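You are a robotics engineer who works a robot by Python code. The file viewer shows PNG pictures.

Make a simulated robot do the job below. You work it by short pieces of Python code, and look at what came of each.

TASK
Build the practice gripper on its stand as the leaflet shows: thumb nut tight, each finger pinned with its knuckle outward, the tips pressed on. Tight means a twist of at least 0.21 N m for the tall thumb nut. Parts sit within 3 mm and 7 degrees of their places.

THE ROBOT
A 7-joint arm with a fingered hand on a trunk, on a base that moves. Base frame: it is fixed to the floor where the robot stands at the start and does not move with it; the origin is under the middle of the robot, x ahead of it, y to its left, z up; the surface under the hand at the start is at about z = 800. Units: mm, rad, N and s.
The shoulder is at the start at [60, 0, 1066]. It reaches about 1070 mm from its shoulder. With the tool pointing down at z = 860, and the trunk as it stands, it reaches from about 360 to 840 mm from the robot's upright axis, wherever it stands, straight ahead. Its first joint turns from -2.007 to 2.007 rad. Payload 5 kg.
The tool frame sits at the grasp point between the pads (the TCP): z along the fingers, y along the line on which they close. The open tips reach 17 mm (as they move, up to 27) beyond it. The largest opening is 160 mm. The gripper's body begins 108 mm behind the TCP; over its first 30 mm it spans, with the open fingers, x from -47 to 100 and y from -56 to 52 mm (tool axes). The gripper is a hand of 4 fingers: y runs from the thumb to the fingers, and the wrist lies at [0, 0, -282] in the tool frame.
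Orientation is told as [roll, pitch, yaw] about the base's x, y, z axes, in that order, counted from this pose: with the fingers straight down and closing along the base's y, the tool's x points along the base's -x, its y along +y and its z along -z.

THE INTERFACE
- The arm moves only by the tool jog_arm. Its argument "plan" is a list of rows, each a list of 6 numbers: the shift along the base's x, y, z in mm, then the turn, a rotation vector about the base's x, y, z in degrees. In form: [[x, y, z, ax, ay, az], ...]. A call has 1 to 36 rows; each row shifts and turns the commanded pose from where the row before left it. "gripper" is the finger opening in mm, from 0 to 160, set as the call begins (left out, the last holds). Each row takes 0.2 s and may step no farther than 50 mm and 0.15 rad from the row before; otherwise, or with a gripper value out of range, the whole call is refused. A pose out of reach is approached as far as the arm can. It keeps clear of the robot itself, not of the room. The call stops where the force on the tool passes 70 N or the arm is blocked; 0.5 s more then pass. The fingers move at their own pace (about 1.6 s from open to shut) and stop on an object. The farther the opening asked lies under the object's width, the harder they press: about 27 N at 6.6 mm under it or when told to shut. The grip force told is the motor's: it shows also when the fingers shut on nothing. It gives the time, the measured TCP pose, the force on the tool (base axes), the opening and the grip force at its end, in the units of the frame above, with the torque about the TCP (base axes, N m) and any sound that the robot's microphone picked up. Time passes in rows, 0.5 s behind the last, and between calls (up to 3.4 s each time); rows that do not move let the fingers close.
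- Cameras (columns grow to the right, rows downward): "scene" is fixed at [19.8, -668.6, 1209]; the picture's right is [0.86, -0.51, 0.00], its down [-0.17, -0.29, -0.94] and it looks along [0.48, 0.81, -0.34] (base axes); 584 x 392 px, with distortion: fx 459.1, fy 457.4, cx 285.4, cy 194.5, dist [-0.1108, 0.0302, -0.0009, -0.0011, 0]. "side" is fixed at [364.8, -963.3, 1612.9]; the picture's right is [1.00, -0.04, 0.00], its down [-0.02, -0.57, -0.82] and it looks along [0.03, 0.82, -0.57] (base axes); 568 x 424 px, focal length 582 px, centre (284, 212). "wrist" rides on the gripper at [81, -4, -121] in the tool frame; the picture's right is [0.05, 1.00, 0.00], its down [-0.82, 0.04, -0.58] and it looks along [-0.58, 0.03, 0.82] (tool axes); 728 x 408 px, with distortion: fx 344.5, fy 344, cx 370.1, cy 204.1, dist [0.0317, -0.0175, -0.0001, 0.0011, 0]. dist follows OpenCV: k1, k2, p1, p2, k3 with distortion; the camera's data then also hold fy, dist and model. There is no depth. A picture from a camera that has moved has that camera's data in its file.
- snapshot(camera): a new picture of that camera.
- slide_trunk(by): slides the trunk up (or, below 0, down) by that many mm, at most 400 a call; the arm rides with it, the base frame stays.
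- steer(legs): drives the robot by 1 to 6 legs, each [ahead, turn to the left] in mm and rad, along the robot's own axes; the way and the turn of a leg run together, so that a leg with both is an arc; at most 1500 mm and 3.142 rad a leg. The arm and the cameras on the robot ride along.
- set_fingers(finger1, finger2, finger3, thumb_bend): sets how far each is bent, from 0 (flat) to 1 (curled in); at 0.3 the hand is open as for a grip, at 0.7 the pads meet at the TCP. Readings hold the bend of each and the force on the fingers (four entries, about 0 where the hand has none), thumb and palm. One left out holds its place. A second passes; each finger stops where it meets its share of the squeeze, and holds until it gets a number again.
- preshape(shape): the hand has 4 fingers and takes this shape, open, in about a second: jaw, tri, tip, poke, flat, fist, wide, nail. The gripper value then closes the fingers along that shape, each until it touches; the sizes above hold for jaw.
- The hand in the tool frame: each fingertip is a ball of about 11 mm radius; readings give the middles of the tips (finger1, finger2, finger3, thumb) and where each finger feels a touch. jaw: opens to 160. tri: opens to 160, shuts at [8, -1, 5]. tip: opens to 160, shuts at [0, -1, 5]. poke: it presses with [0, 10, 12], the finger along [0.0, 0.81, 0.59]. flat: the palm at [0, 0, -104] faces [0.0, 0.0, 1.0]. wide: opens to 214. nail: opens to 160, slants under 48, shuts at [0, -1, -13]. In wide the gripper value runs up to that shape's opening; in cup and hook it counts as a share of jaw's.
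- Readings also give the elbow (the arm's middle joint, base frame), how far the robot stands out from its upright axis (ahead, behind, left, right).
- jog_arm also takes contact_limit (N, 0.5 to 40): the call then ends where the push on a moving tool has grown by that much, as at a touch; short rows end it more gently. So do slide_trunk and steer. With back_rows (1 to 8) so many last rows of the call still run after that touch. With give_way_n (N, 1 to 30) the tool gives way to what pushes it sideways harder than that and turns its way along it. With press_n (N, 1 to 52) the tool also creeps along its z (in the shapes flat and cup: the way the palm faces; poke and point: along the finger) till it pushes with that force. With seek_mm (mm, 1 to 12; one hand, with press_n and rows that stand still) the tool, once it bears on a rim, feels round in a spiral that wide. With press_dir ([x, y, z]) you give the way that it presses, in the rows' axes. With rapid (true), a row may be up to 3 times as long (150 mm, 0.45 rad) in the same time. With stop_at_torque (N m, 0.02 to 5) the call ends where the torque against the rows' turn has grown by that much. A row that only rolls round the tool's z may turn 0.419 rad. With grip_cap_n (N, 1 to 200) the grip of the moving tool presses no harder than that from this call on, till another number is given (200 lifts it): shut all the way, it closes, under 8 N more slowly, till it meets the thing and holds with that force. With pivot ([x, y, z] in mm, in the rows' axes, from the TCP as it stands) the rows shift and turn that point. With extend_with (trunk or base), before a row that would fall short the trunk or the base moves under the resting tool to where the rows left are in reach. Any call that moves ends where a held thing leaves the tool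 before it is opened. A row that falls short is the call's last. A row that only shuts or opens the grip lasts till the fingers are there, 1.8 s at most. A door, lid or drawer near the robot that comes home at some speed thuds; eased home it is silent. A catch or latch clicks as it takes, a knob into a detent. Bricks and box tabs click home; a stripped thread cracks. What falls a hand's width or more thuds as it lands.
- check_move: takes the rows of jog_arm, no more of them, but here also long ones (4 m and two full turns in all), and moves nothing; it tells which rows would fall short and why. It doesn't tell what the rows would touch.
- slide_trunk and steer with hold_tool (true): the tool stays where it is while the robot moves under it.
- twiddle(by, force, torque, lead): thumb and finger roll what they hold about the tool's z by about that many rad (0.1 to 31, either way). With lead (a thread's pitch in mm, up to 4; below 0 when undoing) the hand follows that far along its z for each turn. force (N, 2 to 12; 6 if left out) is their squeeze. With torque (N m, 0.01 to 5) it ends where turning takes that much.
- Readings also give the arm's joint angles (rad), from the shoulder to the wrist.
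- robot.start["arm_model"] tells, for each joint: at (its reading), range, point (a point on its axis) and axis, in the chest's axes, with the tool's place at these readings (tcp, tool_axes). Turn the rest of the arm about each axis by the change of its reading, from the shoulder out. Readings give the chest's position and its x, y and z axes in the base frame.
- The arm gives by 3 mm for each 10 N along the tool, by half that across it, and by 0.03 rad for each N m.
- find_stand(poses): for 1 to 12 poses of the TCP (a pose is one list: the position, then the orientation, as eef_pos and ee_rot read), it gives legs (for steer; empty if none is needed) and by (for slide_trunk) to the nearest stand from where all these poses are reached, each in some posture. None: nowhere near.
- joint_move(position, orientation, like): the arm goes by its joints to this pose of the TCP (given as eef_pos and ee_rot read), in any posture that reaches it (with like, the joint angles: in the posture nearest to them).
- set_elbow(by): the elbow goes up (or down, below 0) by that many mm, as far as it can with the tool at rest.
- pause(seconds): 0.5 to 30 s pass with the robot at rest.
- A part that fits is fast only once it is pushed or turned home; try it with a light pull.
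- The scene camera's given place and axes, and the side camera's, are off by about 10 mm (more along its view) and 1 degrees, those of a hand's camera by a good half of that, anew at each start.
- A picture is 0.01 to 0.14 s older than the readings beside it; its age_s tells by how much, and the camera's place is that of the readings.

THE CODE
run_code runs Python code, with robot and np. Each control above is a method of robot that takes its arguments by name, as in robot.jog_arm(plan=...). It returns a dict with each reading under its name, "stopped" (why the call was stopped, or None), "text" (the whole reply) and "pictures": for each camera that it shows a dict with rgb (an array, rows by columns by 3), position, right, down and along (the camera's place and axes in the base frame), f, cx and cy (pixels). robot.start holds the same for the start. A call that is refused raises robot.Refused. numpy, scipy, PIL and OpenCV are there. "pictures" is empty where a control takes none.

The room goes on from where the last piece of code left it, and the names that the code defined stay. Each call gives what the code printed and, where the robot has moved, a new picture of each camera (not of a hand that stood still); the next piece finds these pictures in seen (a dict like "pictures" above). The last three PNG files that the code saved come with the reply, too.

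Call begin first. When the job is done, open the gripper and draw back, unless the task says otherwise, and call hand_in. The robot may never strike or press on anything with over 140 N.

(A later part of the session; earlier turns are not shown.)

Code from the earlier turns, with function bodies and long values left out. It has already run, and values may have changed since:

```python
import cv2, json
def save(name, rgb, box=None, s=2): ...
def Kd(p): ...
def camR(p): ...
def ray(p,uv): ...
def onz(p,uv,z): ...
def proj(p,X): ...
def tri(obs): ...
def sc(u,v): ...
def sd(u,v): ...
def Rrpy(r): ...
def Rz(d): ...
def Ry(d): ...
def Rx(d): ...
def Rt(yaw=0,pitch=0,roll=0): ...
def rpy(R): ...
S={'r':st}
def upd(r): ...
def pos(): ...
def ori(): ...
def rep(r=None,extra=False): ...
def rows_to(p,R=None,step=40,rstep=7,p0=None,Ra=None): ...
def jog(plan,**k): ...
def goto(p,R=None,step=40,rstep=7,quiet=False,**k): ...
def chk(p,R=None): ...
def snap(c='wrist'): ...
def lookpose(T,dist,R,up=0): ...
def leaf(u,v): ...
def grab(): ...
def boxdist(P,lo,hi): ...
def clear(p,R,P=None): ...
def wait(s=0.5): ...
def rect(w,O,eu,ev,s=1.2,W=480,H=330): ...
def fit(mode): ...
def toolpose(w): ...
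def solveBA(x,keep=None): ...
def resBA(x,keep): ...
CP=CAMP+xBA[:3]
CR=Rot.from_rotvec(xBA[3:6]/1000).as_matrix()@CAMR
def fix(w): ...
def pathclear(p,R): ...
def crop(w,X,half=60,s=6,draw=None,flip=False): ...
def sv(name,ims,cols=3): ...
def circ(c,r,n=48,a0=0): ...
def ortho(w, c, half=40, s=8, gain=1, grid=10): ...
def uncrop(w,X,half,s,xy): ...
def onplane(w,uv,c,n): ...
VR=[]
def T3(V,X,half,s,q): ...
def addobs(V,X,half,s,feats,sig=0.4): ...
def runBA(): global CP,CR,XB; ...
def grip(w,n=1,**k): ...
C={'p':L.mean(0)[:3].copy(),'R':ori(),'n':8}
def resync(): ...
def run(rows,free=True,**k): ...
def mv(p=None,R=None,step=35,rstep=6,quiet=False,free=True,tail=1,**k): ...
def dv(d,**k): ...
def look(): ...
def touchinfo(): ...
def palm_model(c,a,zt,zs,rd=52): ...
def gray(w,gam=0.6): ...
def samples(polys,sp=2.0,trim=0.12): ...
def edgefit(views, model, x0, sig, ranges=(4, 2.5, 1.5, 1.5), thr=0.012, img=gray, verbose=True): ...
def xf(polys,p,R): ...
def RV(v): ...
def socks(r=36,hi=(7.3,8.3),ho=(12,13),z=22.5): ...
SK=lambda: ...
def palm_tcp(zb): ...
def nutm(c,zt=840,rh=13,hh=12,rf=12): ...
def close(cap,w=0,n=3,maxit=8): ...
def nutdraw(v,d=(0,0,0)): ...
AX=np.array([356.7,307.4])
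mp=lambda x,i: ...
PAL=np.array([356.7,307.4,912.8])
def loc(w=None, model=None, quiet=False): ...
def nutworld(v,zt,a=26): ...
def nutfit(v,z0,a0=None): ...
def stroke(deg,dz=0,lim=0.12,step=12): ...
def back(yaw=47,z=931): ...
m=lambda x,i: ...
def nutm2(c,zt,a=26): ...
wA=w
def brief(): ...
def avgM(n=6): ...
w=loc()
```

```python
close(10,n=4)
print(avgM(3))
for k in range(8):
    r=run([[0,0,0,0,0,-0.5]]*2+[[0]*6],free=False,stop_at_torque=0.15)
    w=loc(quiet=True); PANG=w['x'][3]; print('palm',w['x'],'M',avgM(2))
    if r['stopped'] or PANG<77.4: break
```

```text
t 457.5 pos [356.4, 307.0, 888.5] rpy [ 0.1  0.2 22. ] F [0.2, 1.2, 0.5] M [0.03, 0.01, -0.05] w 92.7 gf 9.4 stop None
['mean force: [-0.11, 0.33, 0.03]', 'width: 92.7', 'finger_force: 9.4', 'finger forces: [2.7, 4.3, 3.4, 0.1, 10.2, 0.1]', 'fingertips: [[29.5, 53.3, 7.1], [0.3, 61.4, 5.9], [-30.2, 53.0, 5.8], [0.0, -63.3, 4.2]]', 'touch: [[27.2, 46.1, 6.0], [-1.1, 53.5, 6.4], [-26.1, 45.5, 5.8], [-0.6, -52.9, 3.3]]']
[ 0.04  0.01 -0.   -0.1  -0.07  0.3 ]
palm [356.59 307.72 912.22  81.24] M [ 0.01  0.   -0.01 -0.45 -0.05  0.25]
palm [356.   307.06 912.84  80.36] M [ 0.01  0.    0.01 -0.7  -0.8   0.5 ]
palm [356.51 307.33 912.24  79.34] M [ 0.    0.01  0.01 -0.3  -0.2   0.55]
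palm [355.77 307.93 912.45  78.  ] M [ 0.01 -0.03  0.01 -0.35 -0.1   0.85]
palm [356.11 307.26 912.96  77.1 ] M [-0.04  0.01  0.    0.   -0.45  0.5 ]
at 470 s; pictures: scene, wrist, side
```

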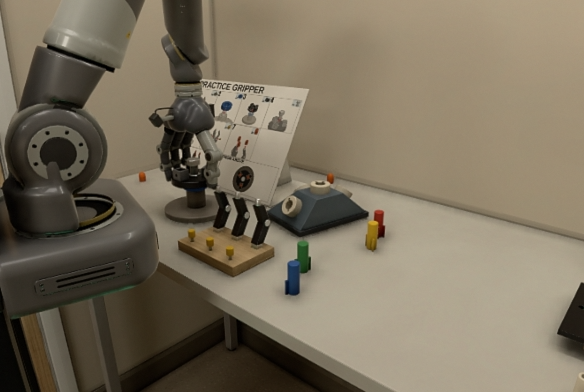

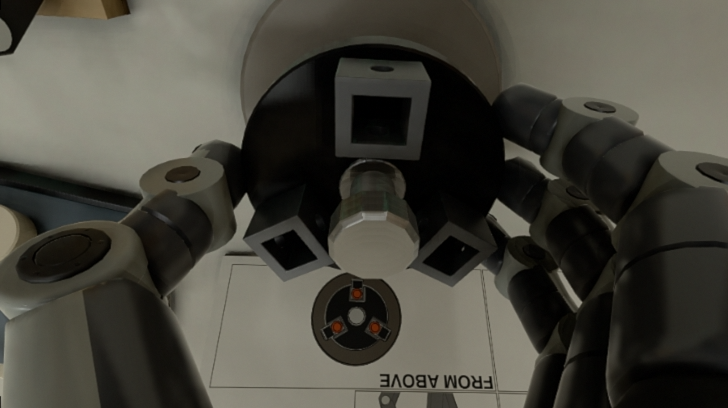

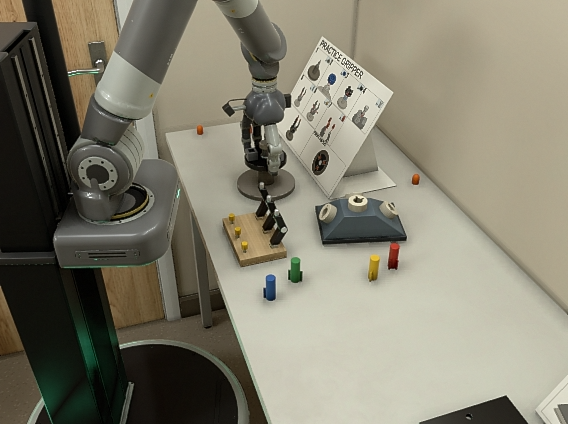

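```python
run([[0]*6]*4,gripper=125)
dv([0,0,85],step=10)
upd(robot.preshape(shape='tip')); grip(42)
mv([AX[0],AX[1],950],Rt(19.8),step=10)
w=loc(); C['p']=w['true'].copy(); PANG=w['x'][3]
mv([AX[0],AX[1],936],step=4,free=False); w=loc(); C['p']=w['true'].copy()
mv([AX[0],AX[1],932.8],step=1,free=False); w=loc(); C['p']=w['true'].copy()
close(24)
LOG=[]
for k in range(30):
    M=avgM(2)[2] if k else 0
    st_=-4 if M<0.08 else -2
    r=run([[0,0,0,0,0,st_/2]]*2+[[0]*6]*2,free=False,stop_at_torque=0.2); M=avgM(4)[2]; print('M %.3f'%M,end=' '); brief()
    if M>0.27: break
w=loc()
```

```text
t 474.6 pos [356.1, 307.8, 973.0] rpy [ 0.1  0.1 17.1] F [-0.6, -0.2, 0.3] M [0.0, 0.02, 0.02] w 122.7 gf 0.0 stop None
t 479.5 pos [356.3, 308.0, 948.8] rpy [ 0.1  0.  19.7] F [0.3, -0.7, 0.0] M [0.04, 0.04, -0.01] w 41.9 gf 0.0 stop None
fit [356.46 307.77 913.    77.11] n 94 med px 0.18933936462704423 sd [0.06 0.04 0.14 0.05]
true [356.88 307.65 948.3 ] cmd [356.63 307.5  949.8 ] read [356.64 308.02 948.49]
t 481.1 pos [356.7, 308.3, 937.7] rpy [ 0.1  0.  19.7] F [-0.5, 0.0, 0.0] M [-0.02, 0.01, 0.01] w 41.9 gf 0.0 stop None
fit [356.06 308.1  912.93  77.04] n 98 med px 0.23091298458500334 sd [0.06 0.04 0.12 0.05]
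true [357.29 306.85 937.16] cmd [356.7 307.4 936. ] read [356.64 307.55 937.29]
t 482.9 pos [357.0, 308.2, 933.1] rpy [ 0.1  0.  19.7] F [0.6, 1.0, -0.1] M [-0.03, 0.01, -0.01] w 41.9 gf 0.0 stop None
fit [357.16 307.75 913.24  76.97] n 99 med px 0.2532875167925004 sd [0.06 0.04 0.12 0.05]
true [356.82 307.6  932.93] cmd [356.7 307.4 932.8] read [357.27 307.95 933.37]
t 485.3 pos [357.2, 308.1, 932.7] rpy [ 0.1  0.  19.7] F [-0.3, 0.8, 0.6] M [0.05, -0.01, -0.03] w 25.6 gf 24.1 stop None
['mean force: [-0.15, 0.0, 0.23]', 'width: 25.6', 'finger_force: 24.1', 'finger forces: [0.0, 20.6, 0.0, 0.1, 20.3, 0.1]', 'fingertips: [[28.9, 103.1, 1.0], [0.2, 21.9, 6.2], [-29.6, 104.2, -0.4], [0.0, -25.8, 4.0]]', 'touch: [-, [1.0, 15.5, 5.9], -, [-1.7, -15.4, 4.8]]']
M 0.005 yaw 15.8 z 932.6 F [-0.4, -1.0, 0.1] M [-0.04, 0.02, -0.01] w 25.7 ['touch: [-, [0.5, 15.0, 6.1], -, [-1.4, -14.6, 5.9]]'] 
M 0.035 yaw 12.0 z 932.7 F [0.8, -1.2, 0.0] M [0.0, 0.01, 0.02] w 25.5 ['touch: [-, [0.9, 15.2, 5.3], -, [-1.3, -14.9, 4.6]]'] 
M 0.000 yaw 7.7 z 932.6 F [0.3, 0.1, 0.2] M [-0.02, 0.01, -0.01] w 25.4 ['touch: [-, [1.6, 14.5, 5.3], -, [-1.4, -15.7, 4.6]]'] 
M 0.028 yaw 3.7 z 932.4 F [0.0, 0.0, 0.9] M [-0.02, -0.01, -0.02] w 25.4 ['touch: [-, [0.6, 14.5, 6.0], -, [-1.1, -14.6, 4.9]]'] 
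M 0.022 yaw -0.2 z 932.5 F [-1.7, -0.5, 0.0] M [-0.03, 0.0, 0.03] w 25.6 ['touch: [-, [1.3, 15.4, 6.3], -, [-1.5, -14.4, 5.2]]'] 
M 0.018 yaw -4.1 z 932.6 F [0.9, 1.5, -0.4] M [0.01, -0.01, 0.01] w 25.6 ['touch: [-, [0.4, 15.2, 5.3], -, [-0.4, -15.1, 4.4]]'] 
M 0.018 yaw -8.1 z 932.4 F [1.0, 2.6, -0.5] M [0.03, -0.03, 0.03] w 25.4 ['touch: [-, [0.8, 15.0, 6.5], -, [-0.9, -14.7, 5.0]]'] 
M 0.025 yaw -12.1 z 932.6 F [1.1, 2.7, -0.5] M [0.02, 0.03, 0.05] w 25.0 ['touch: [-, [1.6, 15.4, 6.1], -, [-1.3, -15.1, 4.8]]'] 
M 0.045 yaw -15.9 z 932.4 F [-0.2, 0.5, -0.3] M [-0.03, -0.01, 0.03] w 25.0 ['touch: [-, [0.0, 14.4, 6.4], -, [-1.7, -15.9, 4.7]]'] 
M 0.055 yaw -20.0 z 932.6 F [2.1, 2.5, 0.8] M [0.0, 0.01, 0.06] w 25.0 ['touch: [-, [0.8, 14.7, 5.8], -, [-1.2, -15.2, 5.9]]'] 
M 0.052 yaw -24.2 z 932.6 F [2.0, 3.1, 1.0] M [-0.02, -0.01, 0.02] w 25.0 ['touch: [-, [1.3, 15.4, 6.5], -, [-1.1, -14.7, 5.7]]'] 
M 0.033 yaw -28.0 z 932.7 F [1.2, 1.3, 0.7] M [-0.08, 0.0, 0.01] w 25.5 ['touch: [-, [1.6, 15.0, 6.4], -, [-1.0, -14.6, 6.2]]'] 
M 0.043 yaw -32.3 z 932.7 F [1.2, -1.8, 0.1] M [-0.02, -0.02, 0.04] w 25.5 ['touch: [-, [0.5, 15.5, 5.4], -, [-0.3, -14.7, 5.8]]'] 
M 0.048 yaw -36.2 z 932.7 F [1.8, 1.7, 0.5] M [-0.02, -0.02, 0.05] w 25.5 ['touch: [-, [1.1, 15.4, 6.0], -, [-0.6, -15.0, 6.0]]'] 
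M 0.060 yaw -40.0 z 932.7 F [0.8, 1.6, 0.4] M [0.03, -0.01, 0.09] w 25.5 ['touch: [-, [0.5, 15.1, 5.8], -, [-0.8, -14.9, 5.9]]'] 
M 0.068 yaw -44.1 z 932.6 F [0.7, -0.6, -0.5] M [-0.08, 0.03, 0.08] w 25.6 ['touch: [-, [0.0, 14.8, 6.0], -, [-0.7, -15.2, 6.5]]'] 
M 0.070 yaw -48.2 z 932.7 F [0.1, 0.8, -0.6] M [-0.04, 0.04, 0.06] w 25.6 ['touch: [-, [0.0, 15.0, 5.8], -, [-0.7, -14.3, 5.7]]'] 
M 0.085 yaw -52.0 z 932.8 F [-1.8, 1.5, 0.9] M [-0.01, 0.02, 0.09] w 25.5 ['touch: [-, [0.3, 14.7, 6.5], -, [-0.9, -14.5, 6.2]]'] 
M 0.092 yaw -54.0 z 932.8 F [-0.5, -0.6, 0.1] M [-0.08, 0.03, 0.1] w 25.5 ['touch: [-, [-0.1, 15.0, 6.1], -, [-0.3, -14.4, 6.3]]'] 
M 0.107 yaw -56.1 z 932.8 F [-0.2, -1.0, 0.4] M [-0.03, 0.06, 0.12] w 25.5 ['touch: [-, [-0.3, 14.6, 6.7], -, [0.5, -15.7, 5.8]]'] 
M 0.100 yaw -58.0 z 932.8 F [0.0, 3.0, -0.1] M [-0.02, 0.07, 0.07] w 25.5 ['touch: [-, [-0.3, 15.0, 5.6], -, [0.2, -14.6, 5.6]]'] 
M 0.105 yaw -60.0 z 932.4 F [2.0, 2.4, 0.7] M [-0.07, 0.03, 0.09] w 25.1 ['touch: [-, [0.5, 15.1, 6.0], -, [0.1, -14.9, 5.7]]'] 
M 0.110 yaw -62.0 z 932.4 F [1.7, 1.6, 0.1] M [-0.02, 0.06, 0.11] w 25.1 ['touch: [-, [0.1, 14.8, 6.9], -, [-0.2, -14.9, 6.2]]'] 
M 0.125 yaw -64.0 z 932.5 F [1.5, 0.4, -0.5] M [-0.04, 0.08, 0.13] w 25.0 ['touch: [-, [0.2, 14.5, 5.7], -, [-0.5, -14.6, 6.3]]'] 
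M 0.135 yaw -65.9 z 932.5 F [1.3, 2.3, -0.5] M [-0.02, 0.07, 0.11] w 25.0 ['touch: [-, [1.1, 15.3, 5.5], -, [-0.2, -15.0, 6.6]]'] 
M 0.138 yaw -68.1 z 932.5 F [1.0, 2.9, -0.3] M [-0.01, 0.04, 0.15] w 25.0 ['touch: [-, [-0.6, 14.7, 6.0], -, [0.6, -14.6, 5.6]]'] 
M 0.140 yaw -70.0 z 932.6 F [0.7, 1.8, 0.5] M [-0.01, 0.06, 0.13] w 25.0 ['touch: [-, [-0.4, 13.3, 5.9], -, [-0.1, -15.2, 6.1]]'] 
M 0.158 yaw -72.0 z 932.6 F [3.3, -0.4, -0.4] M [0.02, 0.05, 0.14] w 25.3 ['touch: [-, [0.3, 14.5, 5.1], -, [0.3, -15.1, 6.9]]'] 
M 0.165 yaw -73.9 z 932.6 F [2.9, -1.2, -0.4] M [-0.07, 0.05, 0.16] w 25.3 ['touch: [-, [0.4, 13.8, 5.5], -, [-0.4, -15.5, 5.2]]'] 
M 0.170 yaw -76.0 z 932.6 F [3.5, -1.7, -0.5] M [-0.06, 0.09, 0.15] w 25.3 ['touch: [-, [-0.1, 13.4, 6.2], -, [-0.1, -15.8, 5.6]]'] 
fit [356.81 307.62 912.35  75.19] n 111 med px 0.21508419895509093 sd [0.04 0.05 0.1  0.04]
true [357.06 307.76 933.11] cmd [356.82 307.6  932.93] read [357.17 307.98 932.66]
at 602 s; pictures: scene, wrist, side
```

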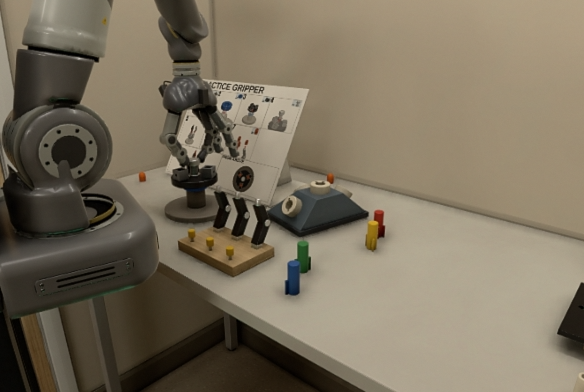

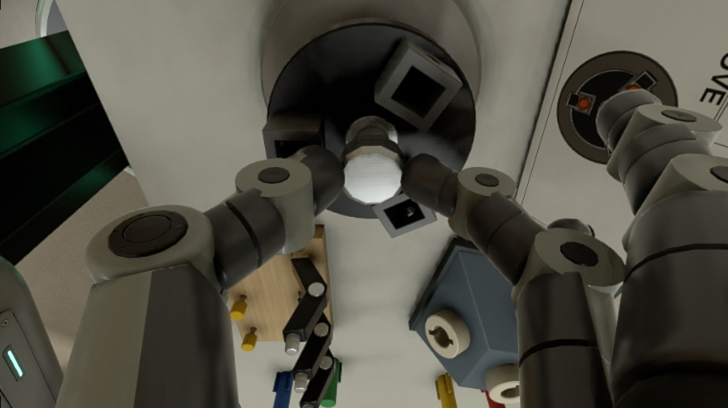

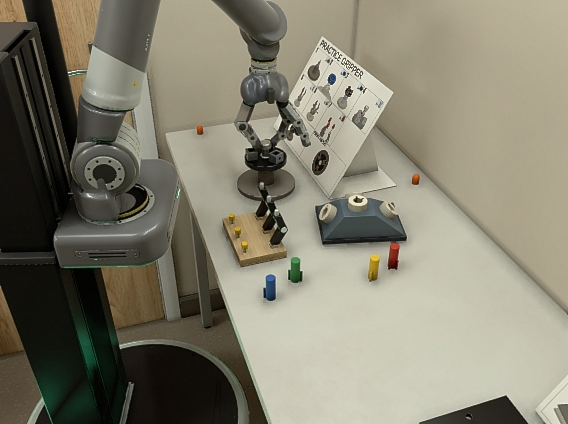

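```python
PANG=w['x'][3]; C['p']=w['true'].copy()
mv([AX[0]+0.2,AX[1]+0.1,932.7],free=False,quiet=True)
for k in range(16):
    r=run([[0,0,0,0,0,-1.25]]*2+[[0]*6]*2,free=False,stop_at_torque=0.15); M=avgM(5)[2]
    w=loc(quiet=True); PANG=w['x'][3]; print('M %.3f palm %.1f'%(M,PANG),end=' '); brief()
    if M>0.29 or r['stopped']: break
```

```text
M 0.176 palm 75.2 yaw -78.3 z 932.6 F [4.3, 0.3, -0.2] M [-0.05, 0.05, 0.16] w 25.3 ['touch: [-, [0.2, 14.9, 6.2], -, [0.0, -15.3, 6.4]]'] 
M 0.198 palm 75.2 yaw -80.8 z 932.5 F [1.7, 1.0, -0.1] M [-0.03, 0.07, 0.19] w 25.0 ['touch: [-, [-0.2, 13.5, 5.4], -, [-0.1, -14.8, 6.3]]'] 
M 0.192 palm 75.1 yaw -83.3 z 932.5 F [3.5, 2.0, 0.2] M [0.0, 0.08, 0.17] w 24.9 ['touch: [-, [0.0, 15.3, 6.3], -, [0.0, -15.1, 5.7]]'] 
M 0.198 palm 75.2 yaw -85.9 z 932.5 F [4.3, 1.5, 0.1] M [0.0, 0.06, 0.22] w 24.9 ['touch: [-, [0.5, 14.8, 5.5], -, [0.0, -14.7, 6.2]]'] 
M 0.208 palm 75.2 yaw -88.1 z 932.5 F [2.1, 2.2, 1.1] M [0.03, 0.1, 0.23] w 24.9 ['touch: [-, [0.0, 13.9, 6.3], -, [0.2, -14.7, 5.6]]'] 
M 0.206 palm 75.2 yaw -90.5 z 932.5 F [1.8, 2.5, 0.5] M [0.02, 0.12, 0.21] w 24.9 ['touch: [-, [-0.3, 13.9, 6.0], -, [0.3, -15.0, 5.8]]'] 
M 0.250 palm 75.1 yaw -93.0 z 932.5 F [2.5, 2.1, -0.5] M [0.01, 0.08, 0.25] w 24.9 ['touch: [-, [-0.6, 14.2, 5.6], -, [-0.2, -15.2, 6.0]]'] 
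M 0.250 palm 75.2 yaw -95.7 z 932.7 F [2.7, 2.3, 0.1] M [-0.01, 0.05, 0.22] w 24.9 ['touch: [-, [0.2, 14.0, 5.9], -, [0.3, -15.9, 6.0]]'] 
M 0.232 palm 75.0 yaw -98.1 z 932.8 F [1.4, 3.4, 1.0] M [0.01, 0.09, 0.25] w 24.9 ['touch: [-, [-0.3, 14.3, 6.2], -, [0.1, -15.0, 5.9]]'] 
M 0.260 palm 75.0 yaw -100.9 z 932.7 F [1.5, 3.3, 0.0] M [0.02, 0.11, 0.29] w 24.9 ['touch: [-, [-0.1, 13.9, 5.9], -, [0.9, -14.7, 6.3]]'] 
M 0.272 palm 75.6 yaw -103.3 z 932.7 F [1.6, 2.0, -0.3] M [0.05, 0.08, 0.23] w 24.9 ['touch: [-, [-0.5, 13.8, 5.8], -, [0.5, -14.8, 5.4]]'] 
M 0.296 palm 75.2 yaw -105.5 z 932.7 F [2.4, 1.1, -0.4] M [0.03, 0.09, 0.32] w 24.9 ['touch: [-, [0.5, 13.5, 6.3], -, [0.1, -15.0, 5.9]]']
at 650 s; pictures: scene, wrist, side
```

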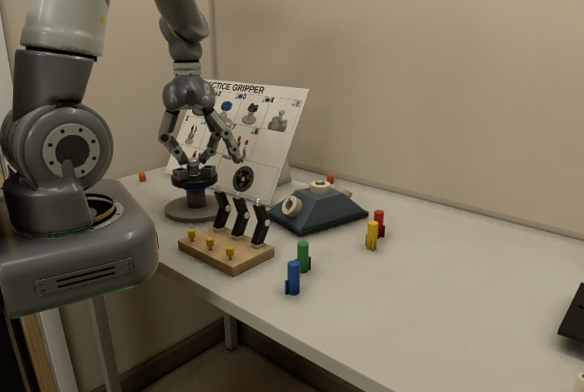

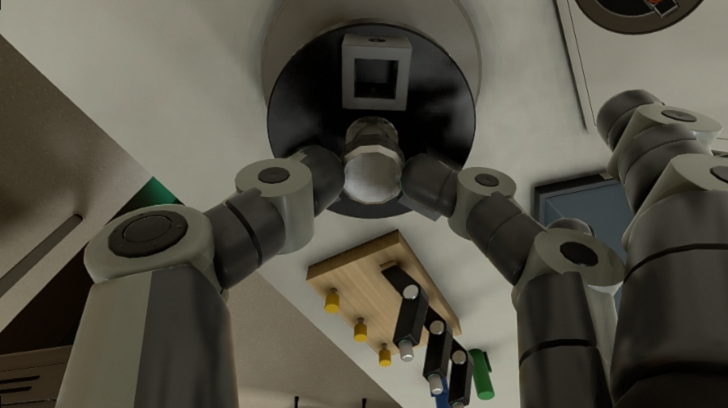

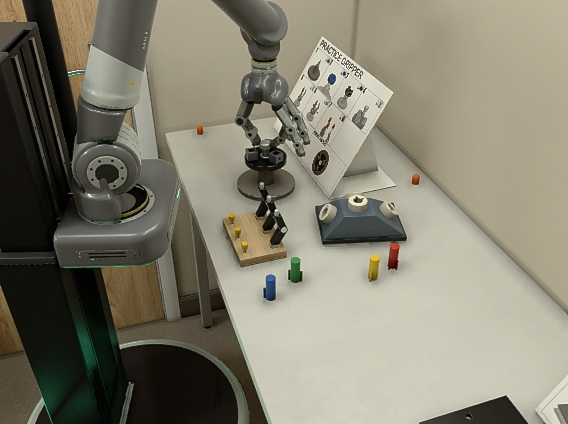

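```python
r=run([[0,0,0,0,0,-1.5]]*2+[[0]*6]*2,free=False,stop_at_torque=0.15); print(avgM(14)); brief()
run([[0]*6]*2,gripper=44); print(avgM(8))
dv([0,0,40],step=8)
VA=[loc()]
mv(None,Rt(-45),rstep=5); VA.append(loc())
mv(None,Rt(15),rstep=5); VA.append(loc())
m=lambda x,i: xf(SK(),x[:3]+x[6+3*i:9+3*i],RV([x[3],x[4],0])@Rz(x[5]))
xa=edgefit(VA,m,np.r_[PAL,0,0,75.2,np.zeros(9)],np.r_[3,3,3,5,5,5,np.ones(9)*.5])
print([nutfit(v,930)[0] for v in VA])
```

```text
[0.04 0.1  0.29 1.86 0.84 3.06]
yaw -108.6 z 933.5 F [0.6, 0.8, 3.0] M [0.02, 0.06, 0.3] w 24.9 ['touch: [-, [-0.4, 14.0, 5.6], -, [-0.4, -15.5, 5.9]]'] 
[-0.01  0.01 -0.   -0.1   0.08 -0.06]
t 665.5 pos [355.6, 307.1, 972.7] rpy [   0.1    0.1 -109.4] F [1.0, -0.1, 0.6] M [-0.02, 0.0, 0.04] w 45.3 gf 0.0 stop None
fit [354.79 307.47 912.66  75.16] n 124 med px 0.12491940949048567 sd [0.03 0.07 0.17 0.04]
true [356.36 307.14 972.53] cmd [356.68 307.43 972.7 ] read [354.45 307.2  972.39]
t 669.0 pos [355.3, 307.3, 972.9] rpy [  0.1   0.  -44.9] F [0.0, 0.2, -0.2] M [-0.01, -0.06, 0.01] w 45.3 gf 0.0 stop None
fit [356.28 307.48 912.91  75.13] n 142 med px 0.13086986390690167 sd [0.05 0.04 0.13 0.04]
true [356.22 307.14 972.74] cmd [356.45 307.41 972.73] read [355.8  307.22 972.85]
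t 672.4 pos [356.4, 307.0, 970.7] rpy [ 0.2 -0.1 14.9] F [0.0, 0.1, -0.8] M [0.02, -0.01, -0.01] w 45.3 gf 0.2 stop None
fit [356.22 307.55 912.2   75.1 ] n 116 med px 0.13430297150265075 sd [0.06 0.04 0.16 0.04]
true [356.38 307.19 971.81] cmd [356.44 307.34 972.39] read [355.9  307.34 971.21]
fit [355.97 307.5  912.65  -0.05   0.17  75.11  -1.18  -0.03  -0.01   0.3    0.     0.3    0.19   0.04  -0.28] n 382 med px 0.1388094376306866 sd [0.41 0.29 0.34 0.11 0.11 0.03 0.41 0.29 0.35 0.41 0.29 0.35 0.41 0.29 0.36]
fit [931.55  12.91   0.55  -0.05  13.  ] n 34 med px 0.31411474040162507 sd [0.37 0.05 0.08 0.16 1.  ]
fit [930.55  12.35  -0.15  -0.24  13.  ] n 30 med px 0.37087990982091784 sd [0.62 0.07 0.22 0.19 1.  ]
fit [931.48  13.1    0.03  -0.08  13.  ] n 31 med px 0.33636169930611115 sd [0.35 0.05 0.15 0.09 1.  ]
[np.float64(931.5494141464283), np.float64(930.5461295466803), np.float64(931.4773069832402)]
at 673 s; pictures: scene, wrist, side
```

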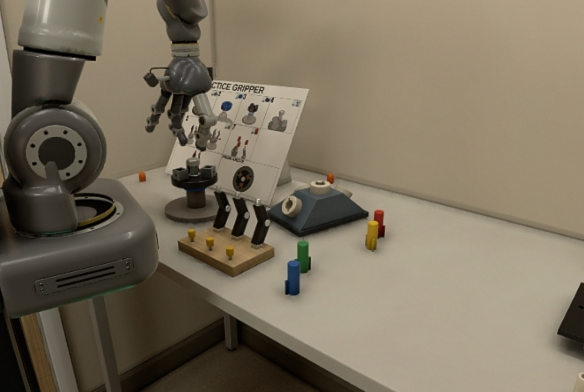

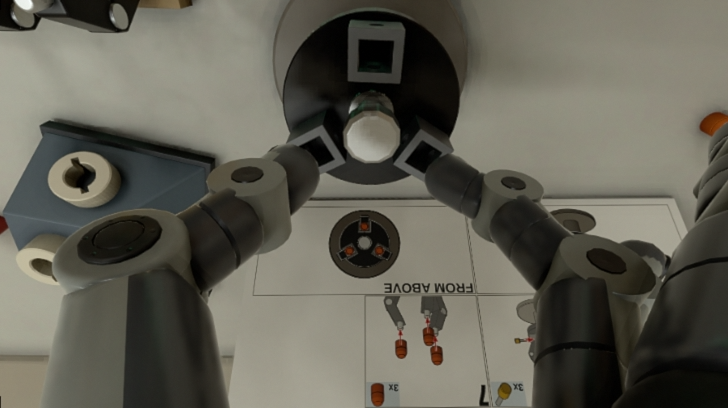

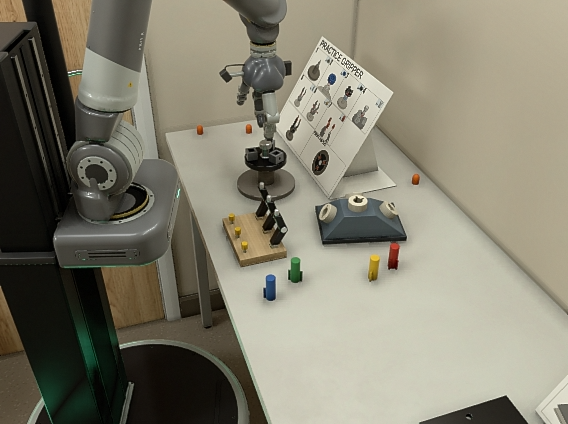

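```python
PAL=np.array([356.4,307.5,912.7]); PANG=75.1; AX=PAL[:2].copy()
FU=np.array([np.cos(np.radians(16.7)),np.sin(np.radians(16.7)),0]); FV=np.array([-FU[1],FU[0],0]); Z=np.array([0,0,1.])
def orthoP(w,c,eu,ev,hu=40,hv=60,s=7,gain=1.6,grid=10):
    U,V=np.meshgrid((np.arange(int(2*hu*s))+.5)/s-hu,hv-(np.arange(int(2*hv*s))+.5)/s)
    X=np.array(c)+U[...,None]*eu+V[...,None]*ev
    uv=proj(w,X.reshape(-1,3)).reshape(U.shape+(2,)).astype(np.float32)
    im=cv2.remap(w['rgb'],uv[...,0],uv[...,1],cv2.INTER_CUBIC)
    im=np.clip(255*(im/255.)**(1/gain),0,255).astype(np.uint8)
    for a in np.arange(-(hu//grid)*grid,hu+.1,grid):
        for b in np.arange(-(hv//grid)*grid,hv+.1,grid):
            cv2.drawMarker(im,(int((a+hu)*s),int((b+hv)*s)),(255,0,0) if (a or b) else (0,255,0),cv2.MARKER_CROSS,5 if (a or b) else 11,1)
    return im
mv([380,200,1000],Rt(15)); 
grip(100)
mv([400,-20,990],Rt(60))
T=np.r_[XB['fS'][:2],860]
R=Rt(75,-25); p=lookpose(T,250,R,up=10); print(p); chk(p,R)
R=Rt(60,-25); p=lookpose(T,250,R,up=10); print(p); chk(p,R)
```

```text
t 674.3 pos [379.0, 202.7, 998.7] rpy [ 0.3 -0.2 14.8] F [-0.3, 0.1, 0.1] M [0.0, 0.02, -0.02] w 45.4 gf 0.1 stop None
t 678.0 pos [400.1, -18.4, 989.0] rpy [ 0.1 -0.2 60. ] F [-0.1, -0.1, -0.1] M [-0.01, -0.01, 0.03] w 97.4 gf 0.0 stop None
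[358.49 -47.32 916.14]
would fall short: row 1, 2 (row 1: joint 2, 7 at its end (1 is at the shoulder); short by 8.0 mm and 0.052 rad; another posture of the arm reaches the last pose; with extend_with the robot looks for a place from which the rows are in reach)
fingertips at the last pose, as now bent (base frame): [[230.0, -50.0, 918.0], [301.0, -32.0, 912.0], [249.0, 4.0, 939.0], [419.0, -64.0, 914.0]]
[337.31 -39.45 916.14]
would fall short: row 2 (row 2: joint 2, 7 at its end (1 is at the shoulder); short by 47.0 mm and 0.209 rad; the last pose is in reach with the trunk moved by -50.0 mm; with extend_with the robot looks for a place from which the rows are in reach)
fingertips at the last pose, as now bent (base frame): [[213.0, -8.0, 918.0], [286.0, -9.0, 912.0], [245.0, 38.0, 939.0], [392.0, -72.0, 914.0]]
at 678 s; pictures: scene, wrist, side
```

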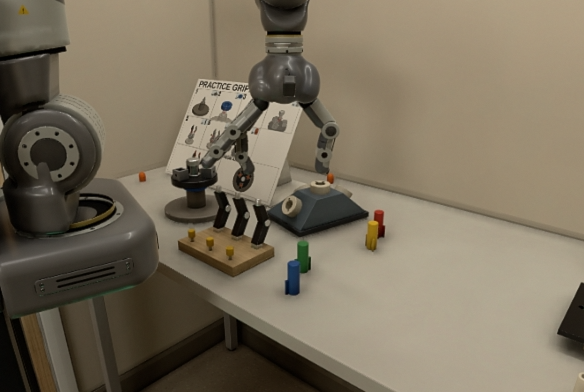

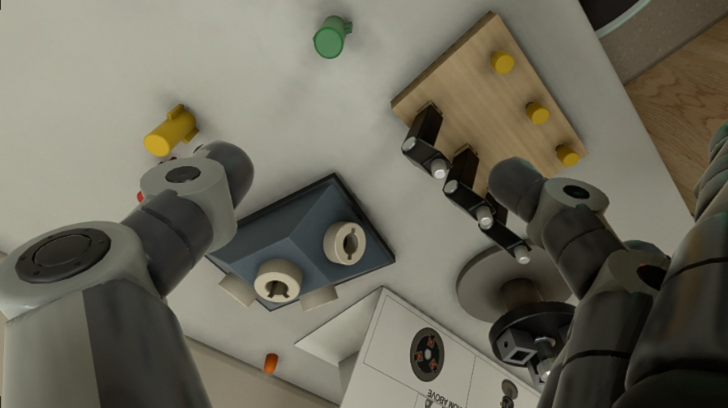

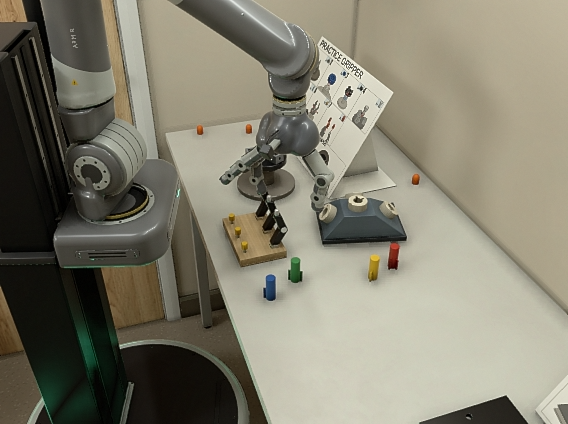

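```python
mv([480,0,1020],Rt(0))
r=upd(robot.steer(legs=[[-170,0]])); resync(); rep(extra=True)
mv([400,100,1020],Rt(10)); mv([AX[0],AX[1],990],Rt(15))
w=loc(); mv(C['p']+[0,0,-10]); w=loc()
```

```text
t 680.6 pos [481.5, -1.4, 1019.6] rpy [-0.2  0.1 -0.1] F [-0.2, 0.0, -0.1] M [0.03, -0.01, 0.02] w 97.4 gf 0.1 stop None
t 682.1 pos [314.4, -2.3, 1018.9] rpy [-0.2  0.1 -0.1] F [-0.2, 0.7, 0.5] M [0.0, 0.05, 0.0] w 97.4 gf 0.1 stop None
clock: 682.1
eef_pos: [314.4, -2.3, 1018.9]
ee_rot: [-0.004, 0.002, -0.001]
force: [-0.2, 0.7, 0.5]
moment: [0.0, 0.05, 0.0]
width: 97.4
finger_force: 0.1
shape: tip
bend: [0.02, 0.45, 0.05, 0.46]
finger forces: [0.0, 0.1, 0.1, 0.0, 0.0, 0.0]
fingertips: [[30.1, 123.9, -15.2], [0.5, 60.1, 6.6], [-29.8, 119.2, -10.1], [-0.5, -62.5, 4.5]]
joint angles: [0.225, 0.047, 0.23, 2.021, -0.368, 1.269, -1.913]
elbow: [-51.0, -4.8, 1453.8]
trunk travel left (down, up): [-678.0, 312.0]
robot x, y, heading: [-170.2, -1.8, -0.002]
stands out: [542.0, 302.0, 345.0, 345.0]
chest position: [-167.2, 0.7, 1067.8]
chest axes: [[1.0, -0.0029, -0.0012], [0.0029, 1.0, -0.0001], [0.0012, 0.0001, 1.0]]
t 683.6 pos [399.8, 98.7, 1020.7] rpy [ 0.2  0.3 10.2] F [0.2, 0.1, -0.7] M [-0.01, 0.05, -0.02] w 97.5 gf 0.1 stop None
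t 685.5 pos [355.2, 306.7, 991.3] rpy [-0.3 -0.2 14.7] F [-0.7, -0.4, -0.2] M [0.06, 0.0, -0.01] w 97.5 gf 0.1 stop None
fit [356.48 307.97 911.98  75.07] n 136 med px 0.11089106907352204 sd [0.06 0.03 0.14 0.04]
true [354.8  305.78 991.42] cmd [356.   307.23 990.43] read [354.89 306.26 990.7 ]
t 686.7 pos [355.1, 305.7, 982.3] rpy [-0.3 -0.2 14.7] F [0.0, -0.2, 0.5] M [0.04, 0.01, -0.01] w 97.5 gf 0.0 stop None
fit [356.18 306.72 912.54  75.12] n 136 med px 0.1065516401395562 sd [0.05 0.03 0.12 0.04]
true [355.45 306.83 981.77] cmd [355.77 306.85 980.9 ] read [355.23 306.05 981.6 ]
at 687 s; pictures: scene, wrist, side
```

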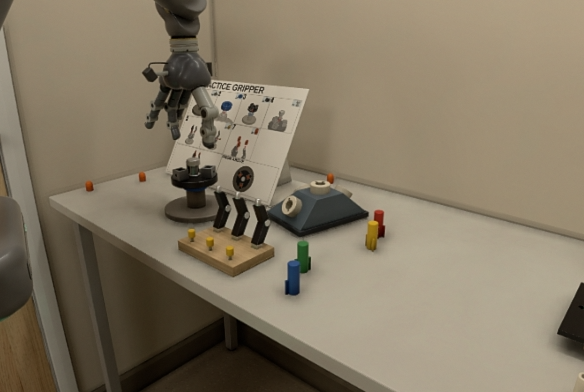

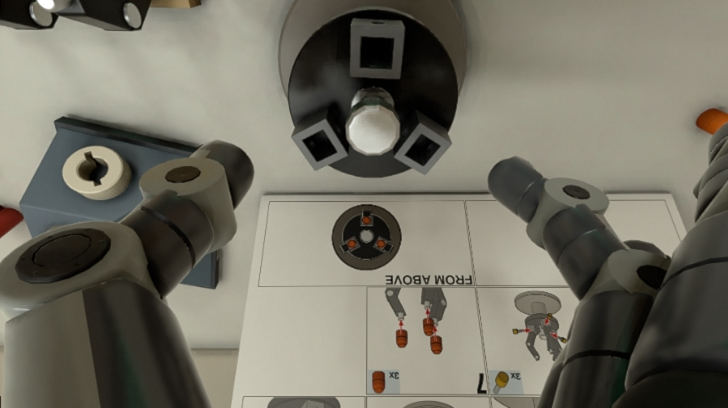

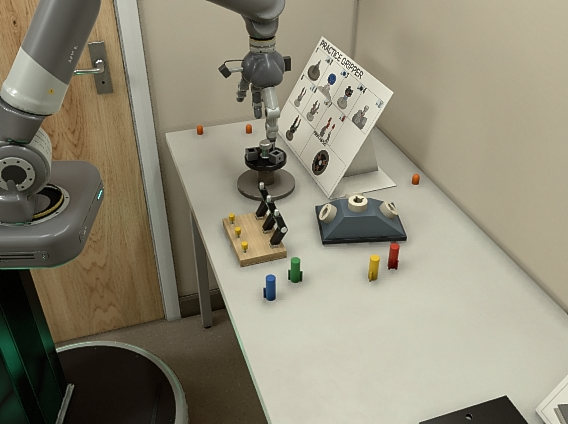

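```python
mv([380,100,1010],Rt(30)); mv([380,-30,1000],Rt(60))
T=np.r_[XB['fS'][:2],862]
R=Rt(75,-25); p=lookpose(T,240,R,up=10); print(p); chk(p,R)
```

```text
t 689.1 pos [378.9, 100.7, 1009.2] rpy [ 0.1 -0.1 29.9] F [-0.6, 0.7, -0.1] M [-0.02, -0.01, -0.02] w 97.5 gf 0.0 stop None
t 690.8 pos [379.0, -29.4, 1001.3] rpy [ 0.  -0.2 60.1] F [-1.1, 0.0, 0.0] M [-0.01, 0.03, -0.01] w 97.5 gf 0.1 stop None
[360.45 -38.86 913.18]
every row is in reach
fingertips at the last pose, as now bent (base frame): [[233.0, -39.0, 914.0], [304.0, -21.0, 907.0], [252.0, 14.0, 934.0], [422.0, -54.0, 909.0]]
at 691 s; pictures: scene, wrist, side
```

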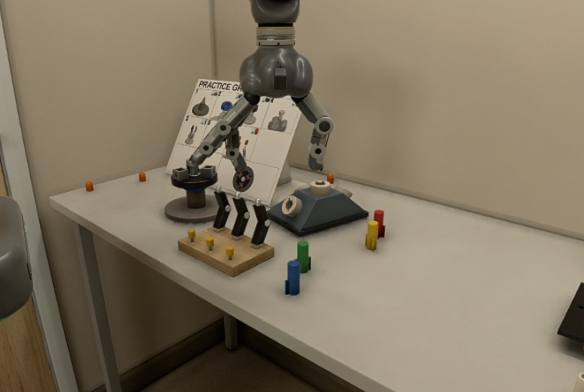

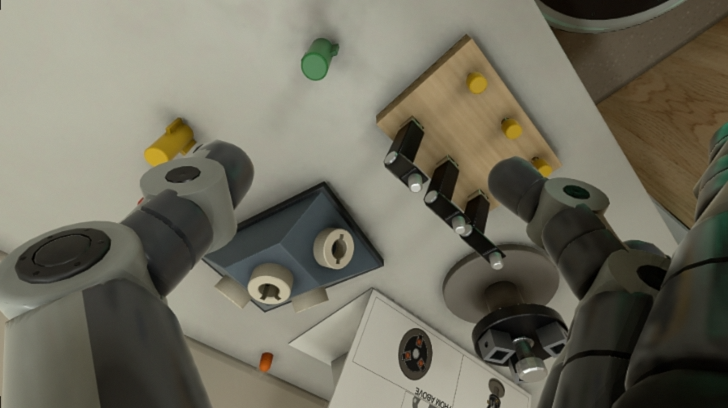

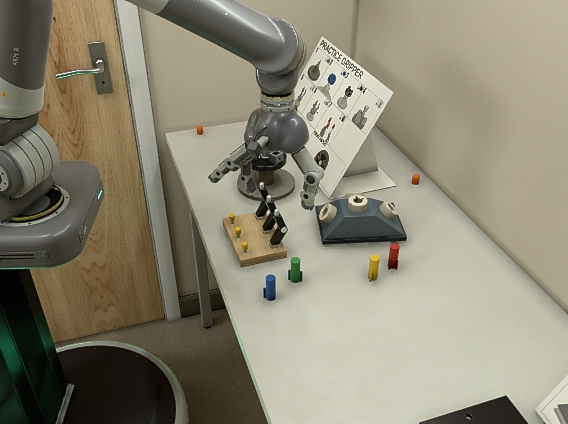

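```python
mv([p[0],p[1],970],R); mv(p+[0,0,3],R,step=15)
VF=[look()]
R=Rt(30,-25); p=lookpose(T,235,R,up=10); print(p)
mv(C['p']+[0,0,50],step=20); mv(p+[0,0,50],R); mv(p+[0,0,5],step=15); VF.append(look())
VR=[fix(v) for v in VR]
cS=np.r_[XB['fS'][:2],862]; cN=np.r_[XB['fN'][:2],862]
sv('a.png',[orthoP(VF[0],cS-8*FV,FU,Z,35,60,8),orthoP(VR[3],cN+8*FV,FU,Z,35,60,8),orthoP(VF[1],cS-7*FU,FV,Z,35,60,8)])
sv('b.png',[crop(v,cS-20*FU,130,3.2) for v in VF],2)
```

```text
t 693.0 pos [360.3, -39.5, 970.4] rpy [  0.  -24.9  75.1] F [-0.8, -0.5, 0.1] M [0.03, 0.01, -0.01] w 97.5 gf 0.1 stop None
t 694.4 pos [362.0, -37.7, 916.7] rpy [  0.1 -24.9  75.1] F [-1.1, -0.7, -0.4] M [0.0, 0.02, 0.03] w 97.5 gf 0.0 stop None
[315.52  -2.06 910.7 ]
t 696.0 pos [360.5, -37.7, 967.9] rpy [  0.1 -24.8  75.1] F [-0.3, 0.0, 0.2] M [-0.04, 0.03, -0.03] w 97.5 gf 0.0 stop None
t 698.1 pos [313.8, -2.5, 961.2] rpy [  0.  -24.9  29.8] F [0.8, -0.2, -0.4] M [0.02, 0.02, -0.01] w 97.5 gf 0.1 stop None
t 699.4 pos [315.7, -2.5, 915.7] rpy [  0.1 -24.9  29.9] F [-0.1, 0.0, 0.3] M [0.03, -0.03, 0.02] w 97.5 gf 0.0 stop None
at 700 s; pictures: scene, wrist, side, a.png, b.png
```

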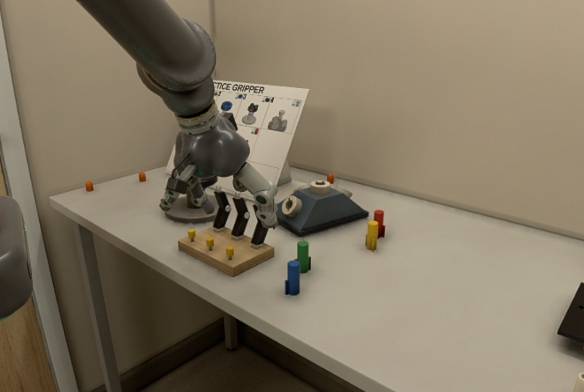

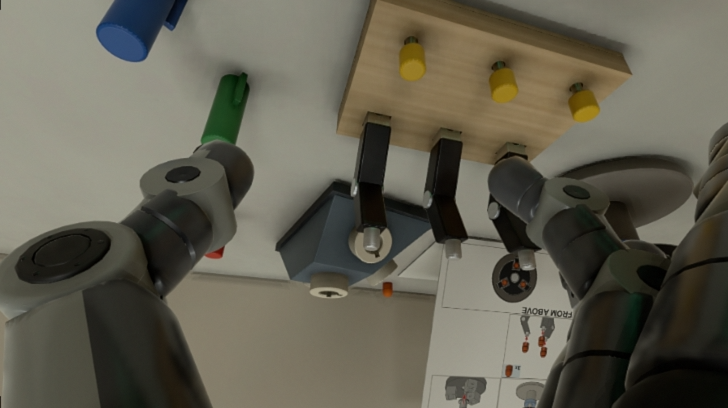

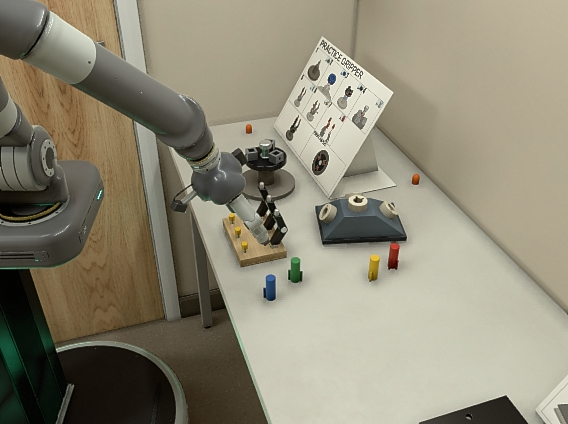

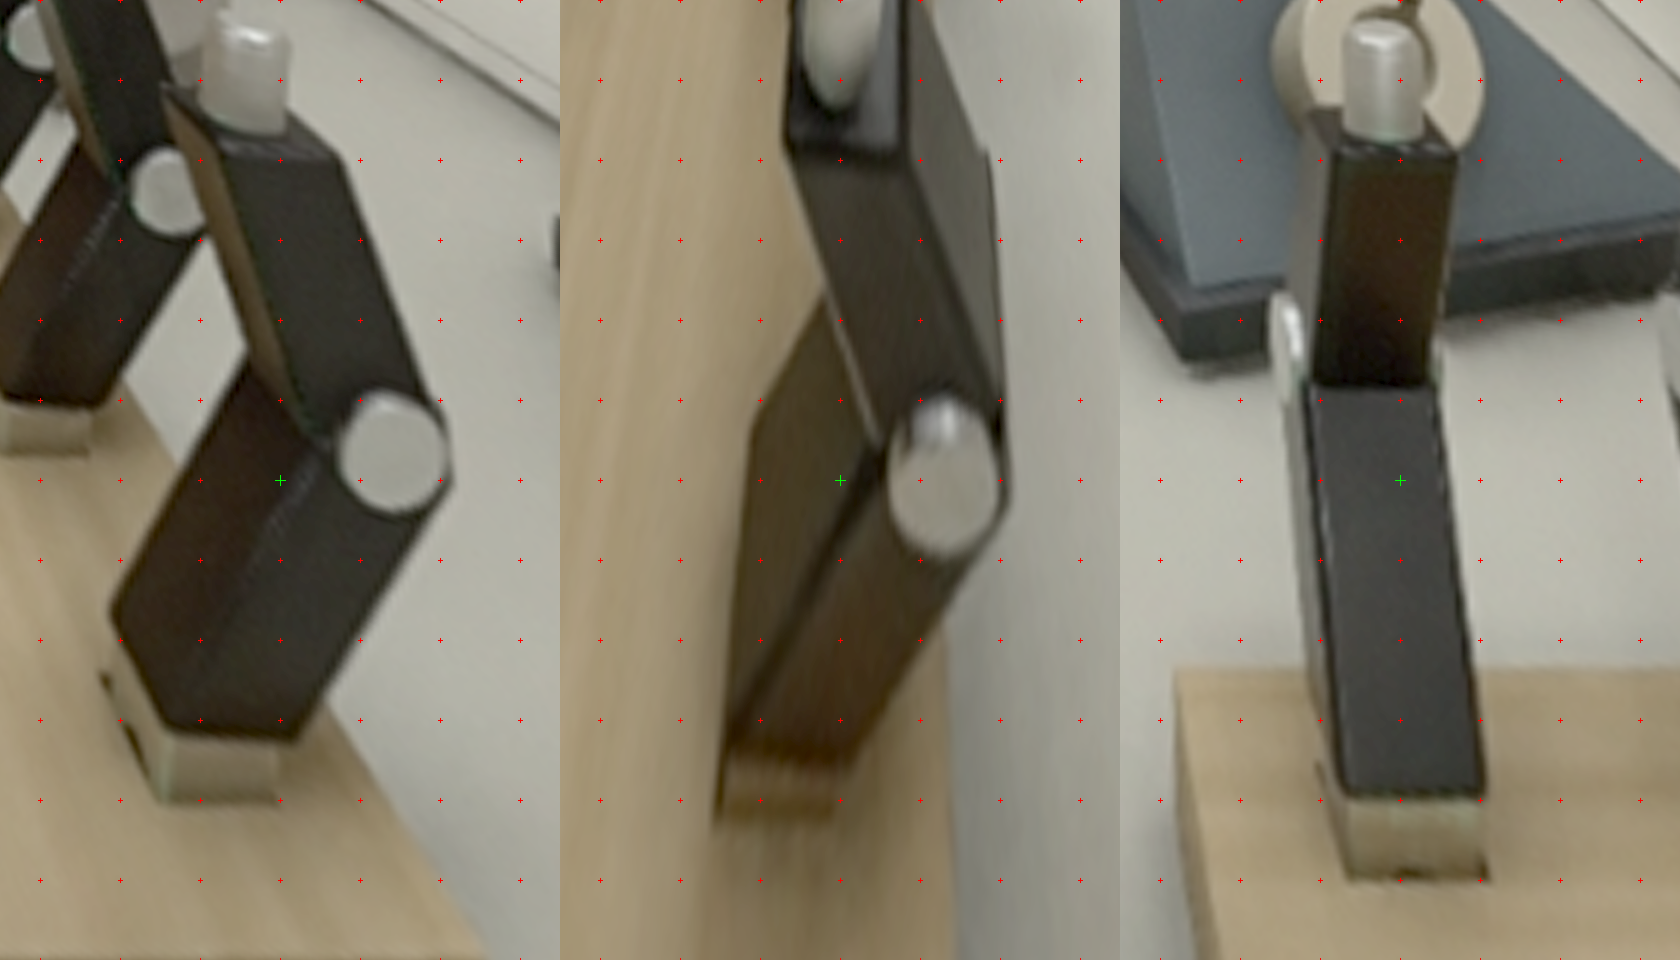

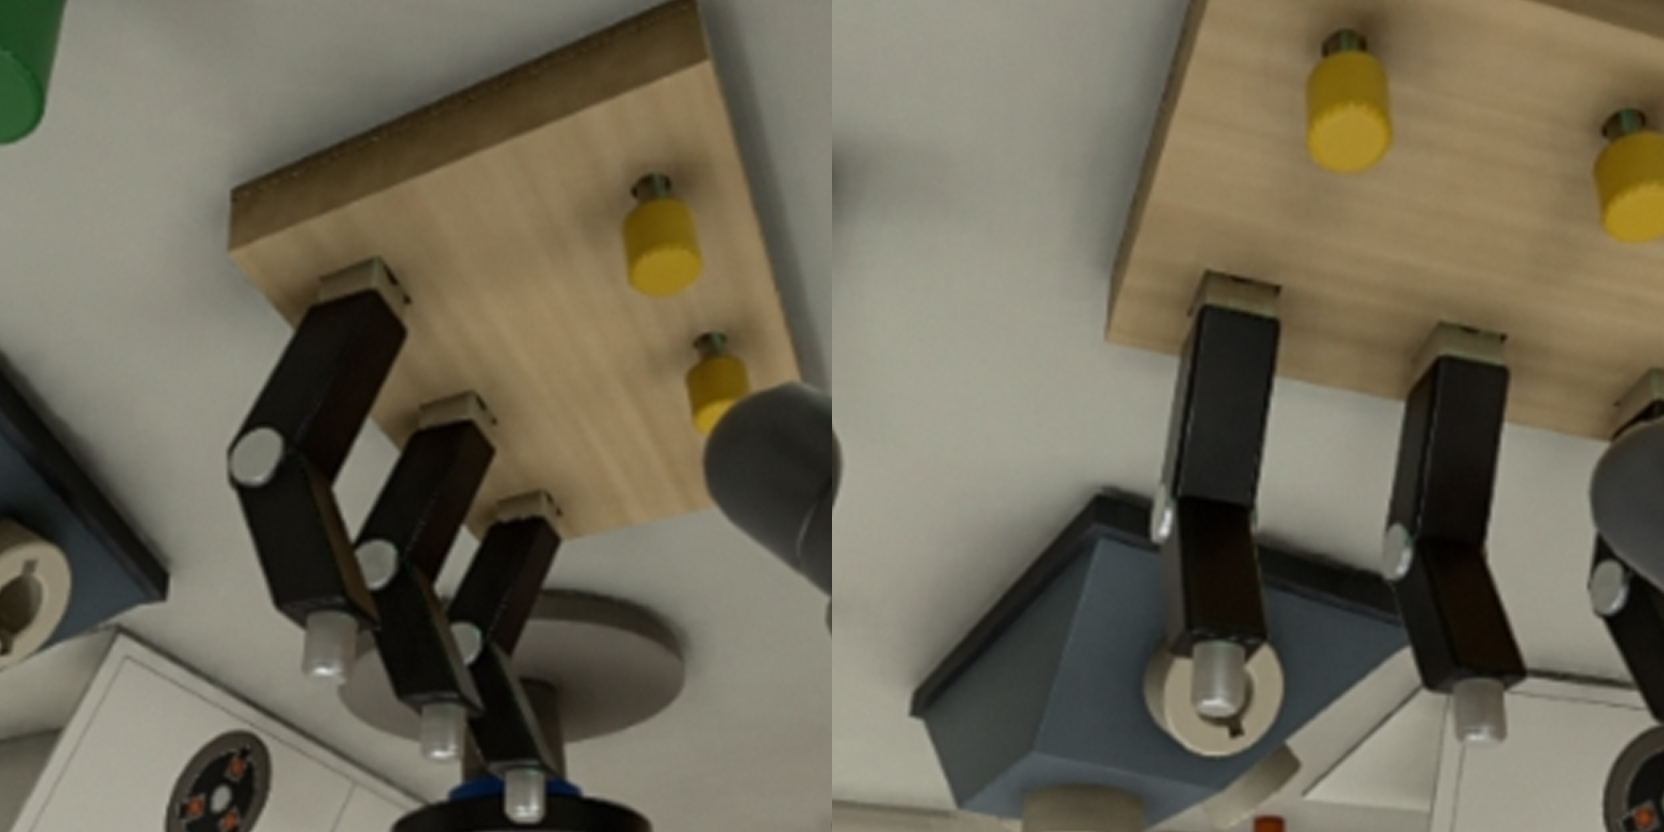

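```python
TOOLCAM=dict(w); TOOLCAM['position']=CP.copy(); TOOLCAM['right'],TOOLCAM['down'],TOOLCAM['along']=CR
for xx in (12,14,16):
    print(xx,[onplane(TOOLCAM,q,np.array([xx,0,0.]),np.array([1.,0,0])).round(1).tolist() for q in [(273,175),(237,180),(310,180),(487,180),(458,182),(514,182),(142,230)]])
dv([0,0,75],step=20)
mv([350,120,990],Rt(16.7),rstep=5)
upd(robot.preshape(shape='jaw')); grip(22)
r=upd(robot.set_fingers(finger1=0.42,finger3=0.42)); rep(); touchinfo(); print(r['bend'])
PN=np.r_[XB['fN'][:2],912.5]
mv(PN+2.3*FU+[0,0,30],step=15); touchinfo()
w=look()
def fing(peg=True):
    # finger frame: origin tenon axis at the shoulder, x outward, z up
    hw=7.6; out=[]
    out.append(np.array([[-7,-8,0],[-7,8,0]]))
    out.append(np.array([[-0.3,-hw,73],[-0.3,hw,73],[14,hw,73],[14,-hw,73],[-0.3,-hw,73]]))
    out.append(circ([7,0,83.5],3.4,24))
    return out
sv('a.png',[crop(w,PN-[0,0,40],100,4.5,draw=xf(fing(),PN-7*FU-[0,0,83.5],Rz(16.7)))])
```

```text
12 [[12.0, -35.7, -17.0], [12.0, -46.8, -21.2], [12.0, -22.6, -19.3], [12.0, 40.6, -14.3], [12.0, 29.6, -16.5], [12.0, 50.3, -15.0], [12.0, -63.9, -48.3]]
14 [[14.0, -34.8, -20.3], [14.0, -45.5, -24.4], [14.0, -22.1, -22.4], [14.0, 39.2, -17.7], [14.0, 28.5, -19.8], [14.0, 48.5, -18.3], [14.0, -62.0, -50.6]]
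16 [[16.0, -33.9, -23.5], [16.0, -44.2, -27.5], [16.0, -21.5, -25.6], [16.0, 37.7, -21.0], [16.0, 27.4, -23.0], [16.0, 46.8, -21.6], [16.0, -60.2, -52.8]]
t 701.3 pos [315.0, -1.5, 991.2] rpy [  0.  -24.9  29.9] F [0.3, 0.4, 0.2] M [-0.02, 0.03, 0.0] w 97.5 gf 0.0 stop None
t 703.2 pos [351.1, 118.0, 990.7] rpy [ 0.1 -0.1 16.7] F [-0.5, -0.3, -0.3] M [0.04, 0.0, -0.01] w 97.5 gf 0.0 stop None
t 708.7 pos [351.5, 118.2, 990.4] rpy [ 0.1 -0.2 16.7] F [0.4, 0.0, -0.3] M [0.02, -0.02, 0.0] w 74.3 gf 0.1 stop None
['mean force: [0.18, -0.05, -0.02]', 'width: 74.3', 'finger_force: 0.1', 'finger forces: [0.0, 0.0, 0.0, 0.0, 0.0, 0.0]', 'fingertips: [[30.0, 60.6, 7.7], [0.7, 20.8, 5.4], [-29.6, 59.7, 8.0], [0.1, -23.8, 4.3]]']
[0.45, 0.65, 0.45, 0.64]
t 709.9 pos [349.9, 141.7, 941.7] rpy [ 0.1  0.  16.7] F [0.7, 0.1, -0.6] M [-0.01, 0.02, -0.01] w 80.7 gf 0.0 stop None
['width: 80.7', 'finger_force: 0.0', 'finger forces: [0.1, 0.0, 0.1, 0.1, 0.0, 0.0]', 'fingertips: [[30.2, 65.1, 6.2], [0.7, 20.8, 5.4], [-29.9, 65.6, 5.7], [0.1, -23.8, 4.3]]']
at 710 s; pictures: scene, wrist, side, a.png
```

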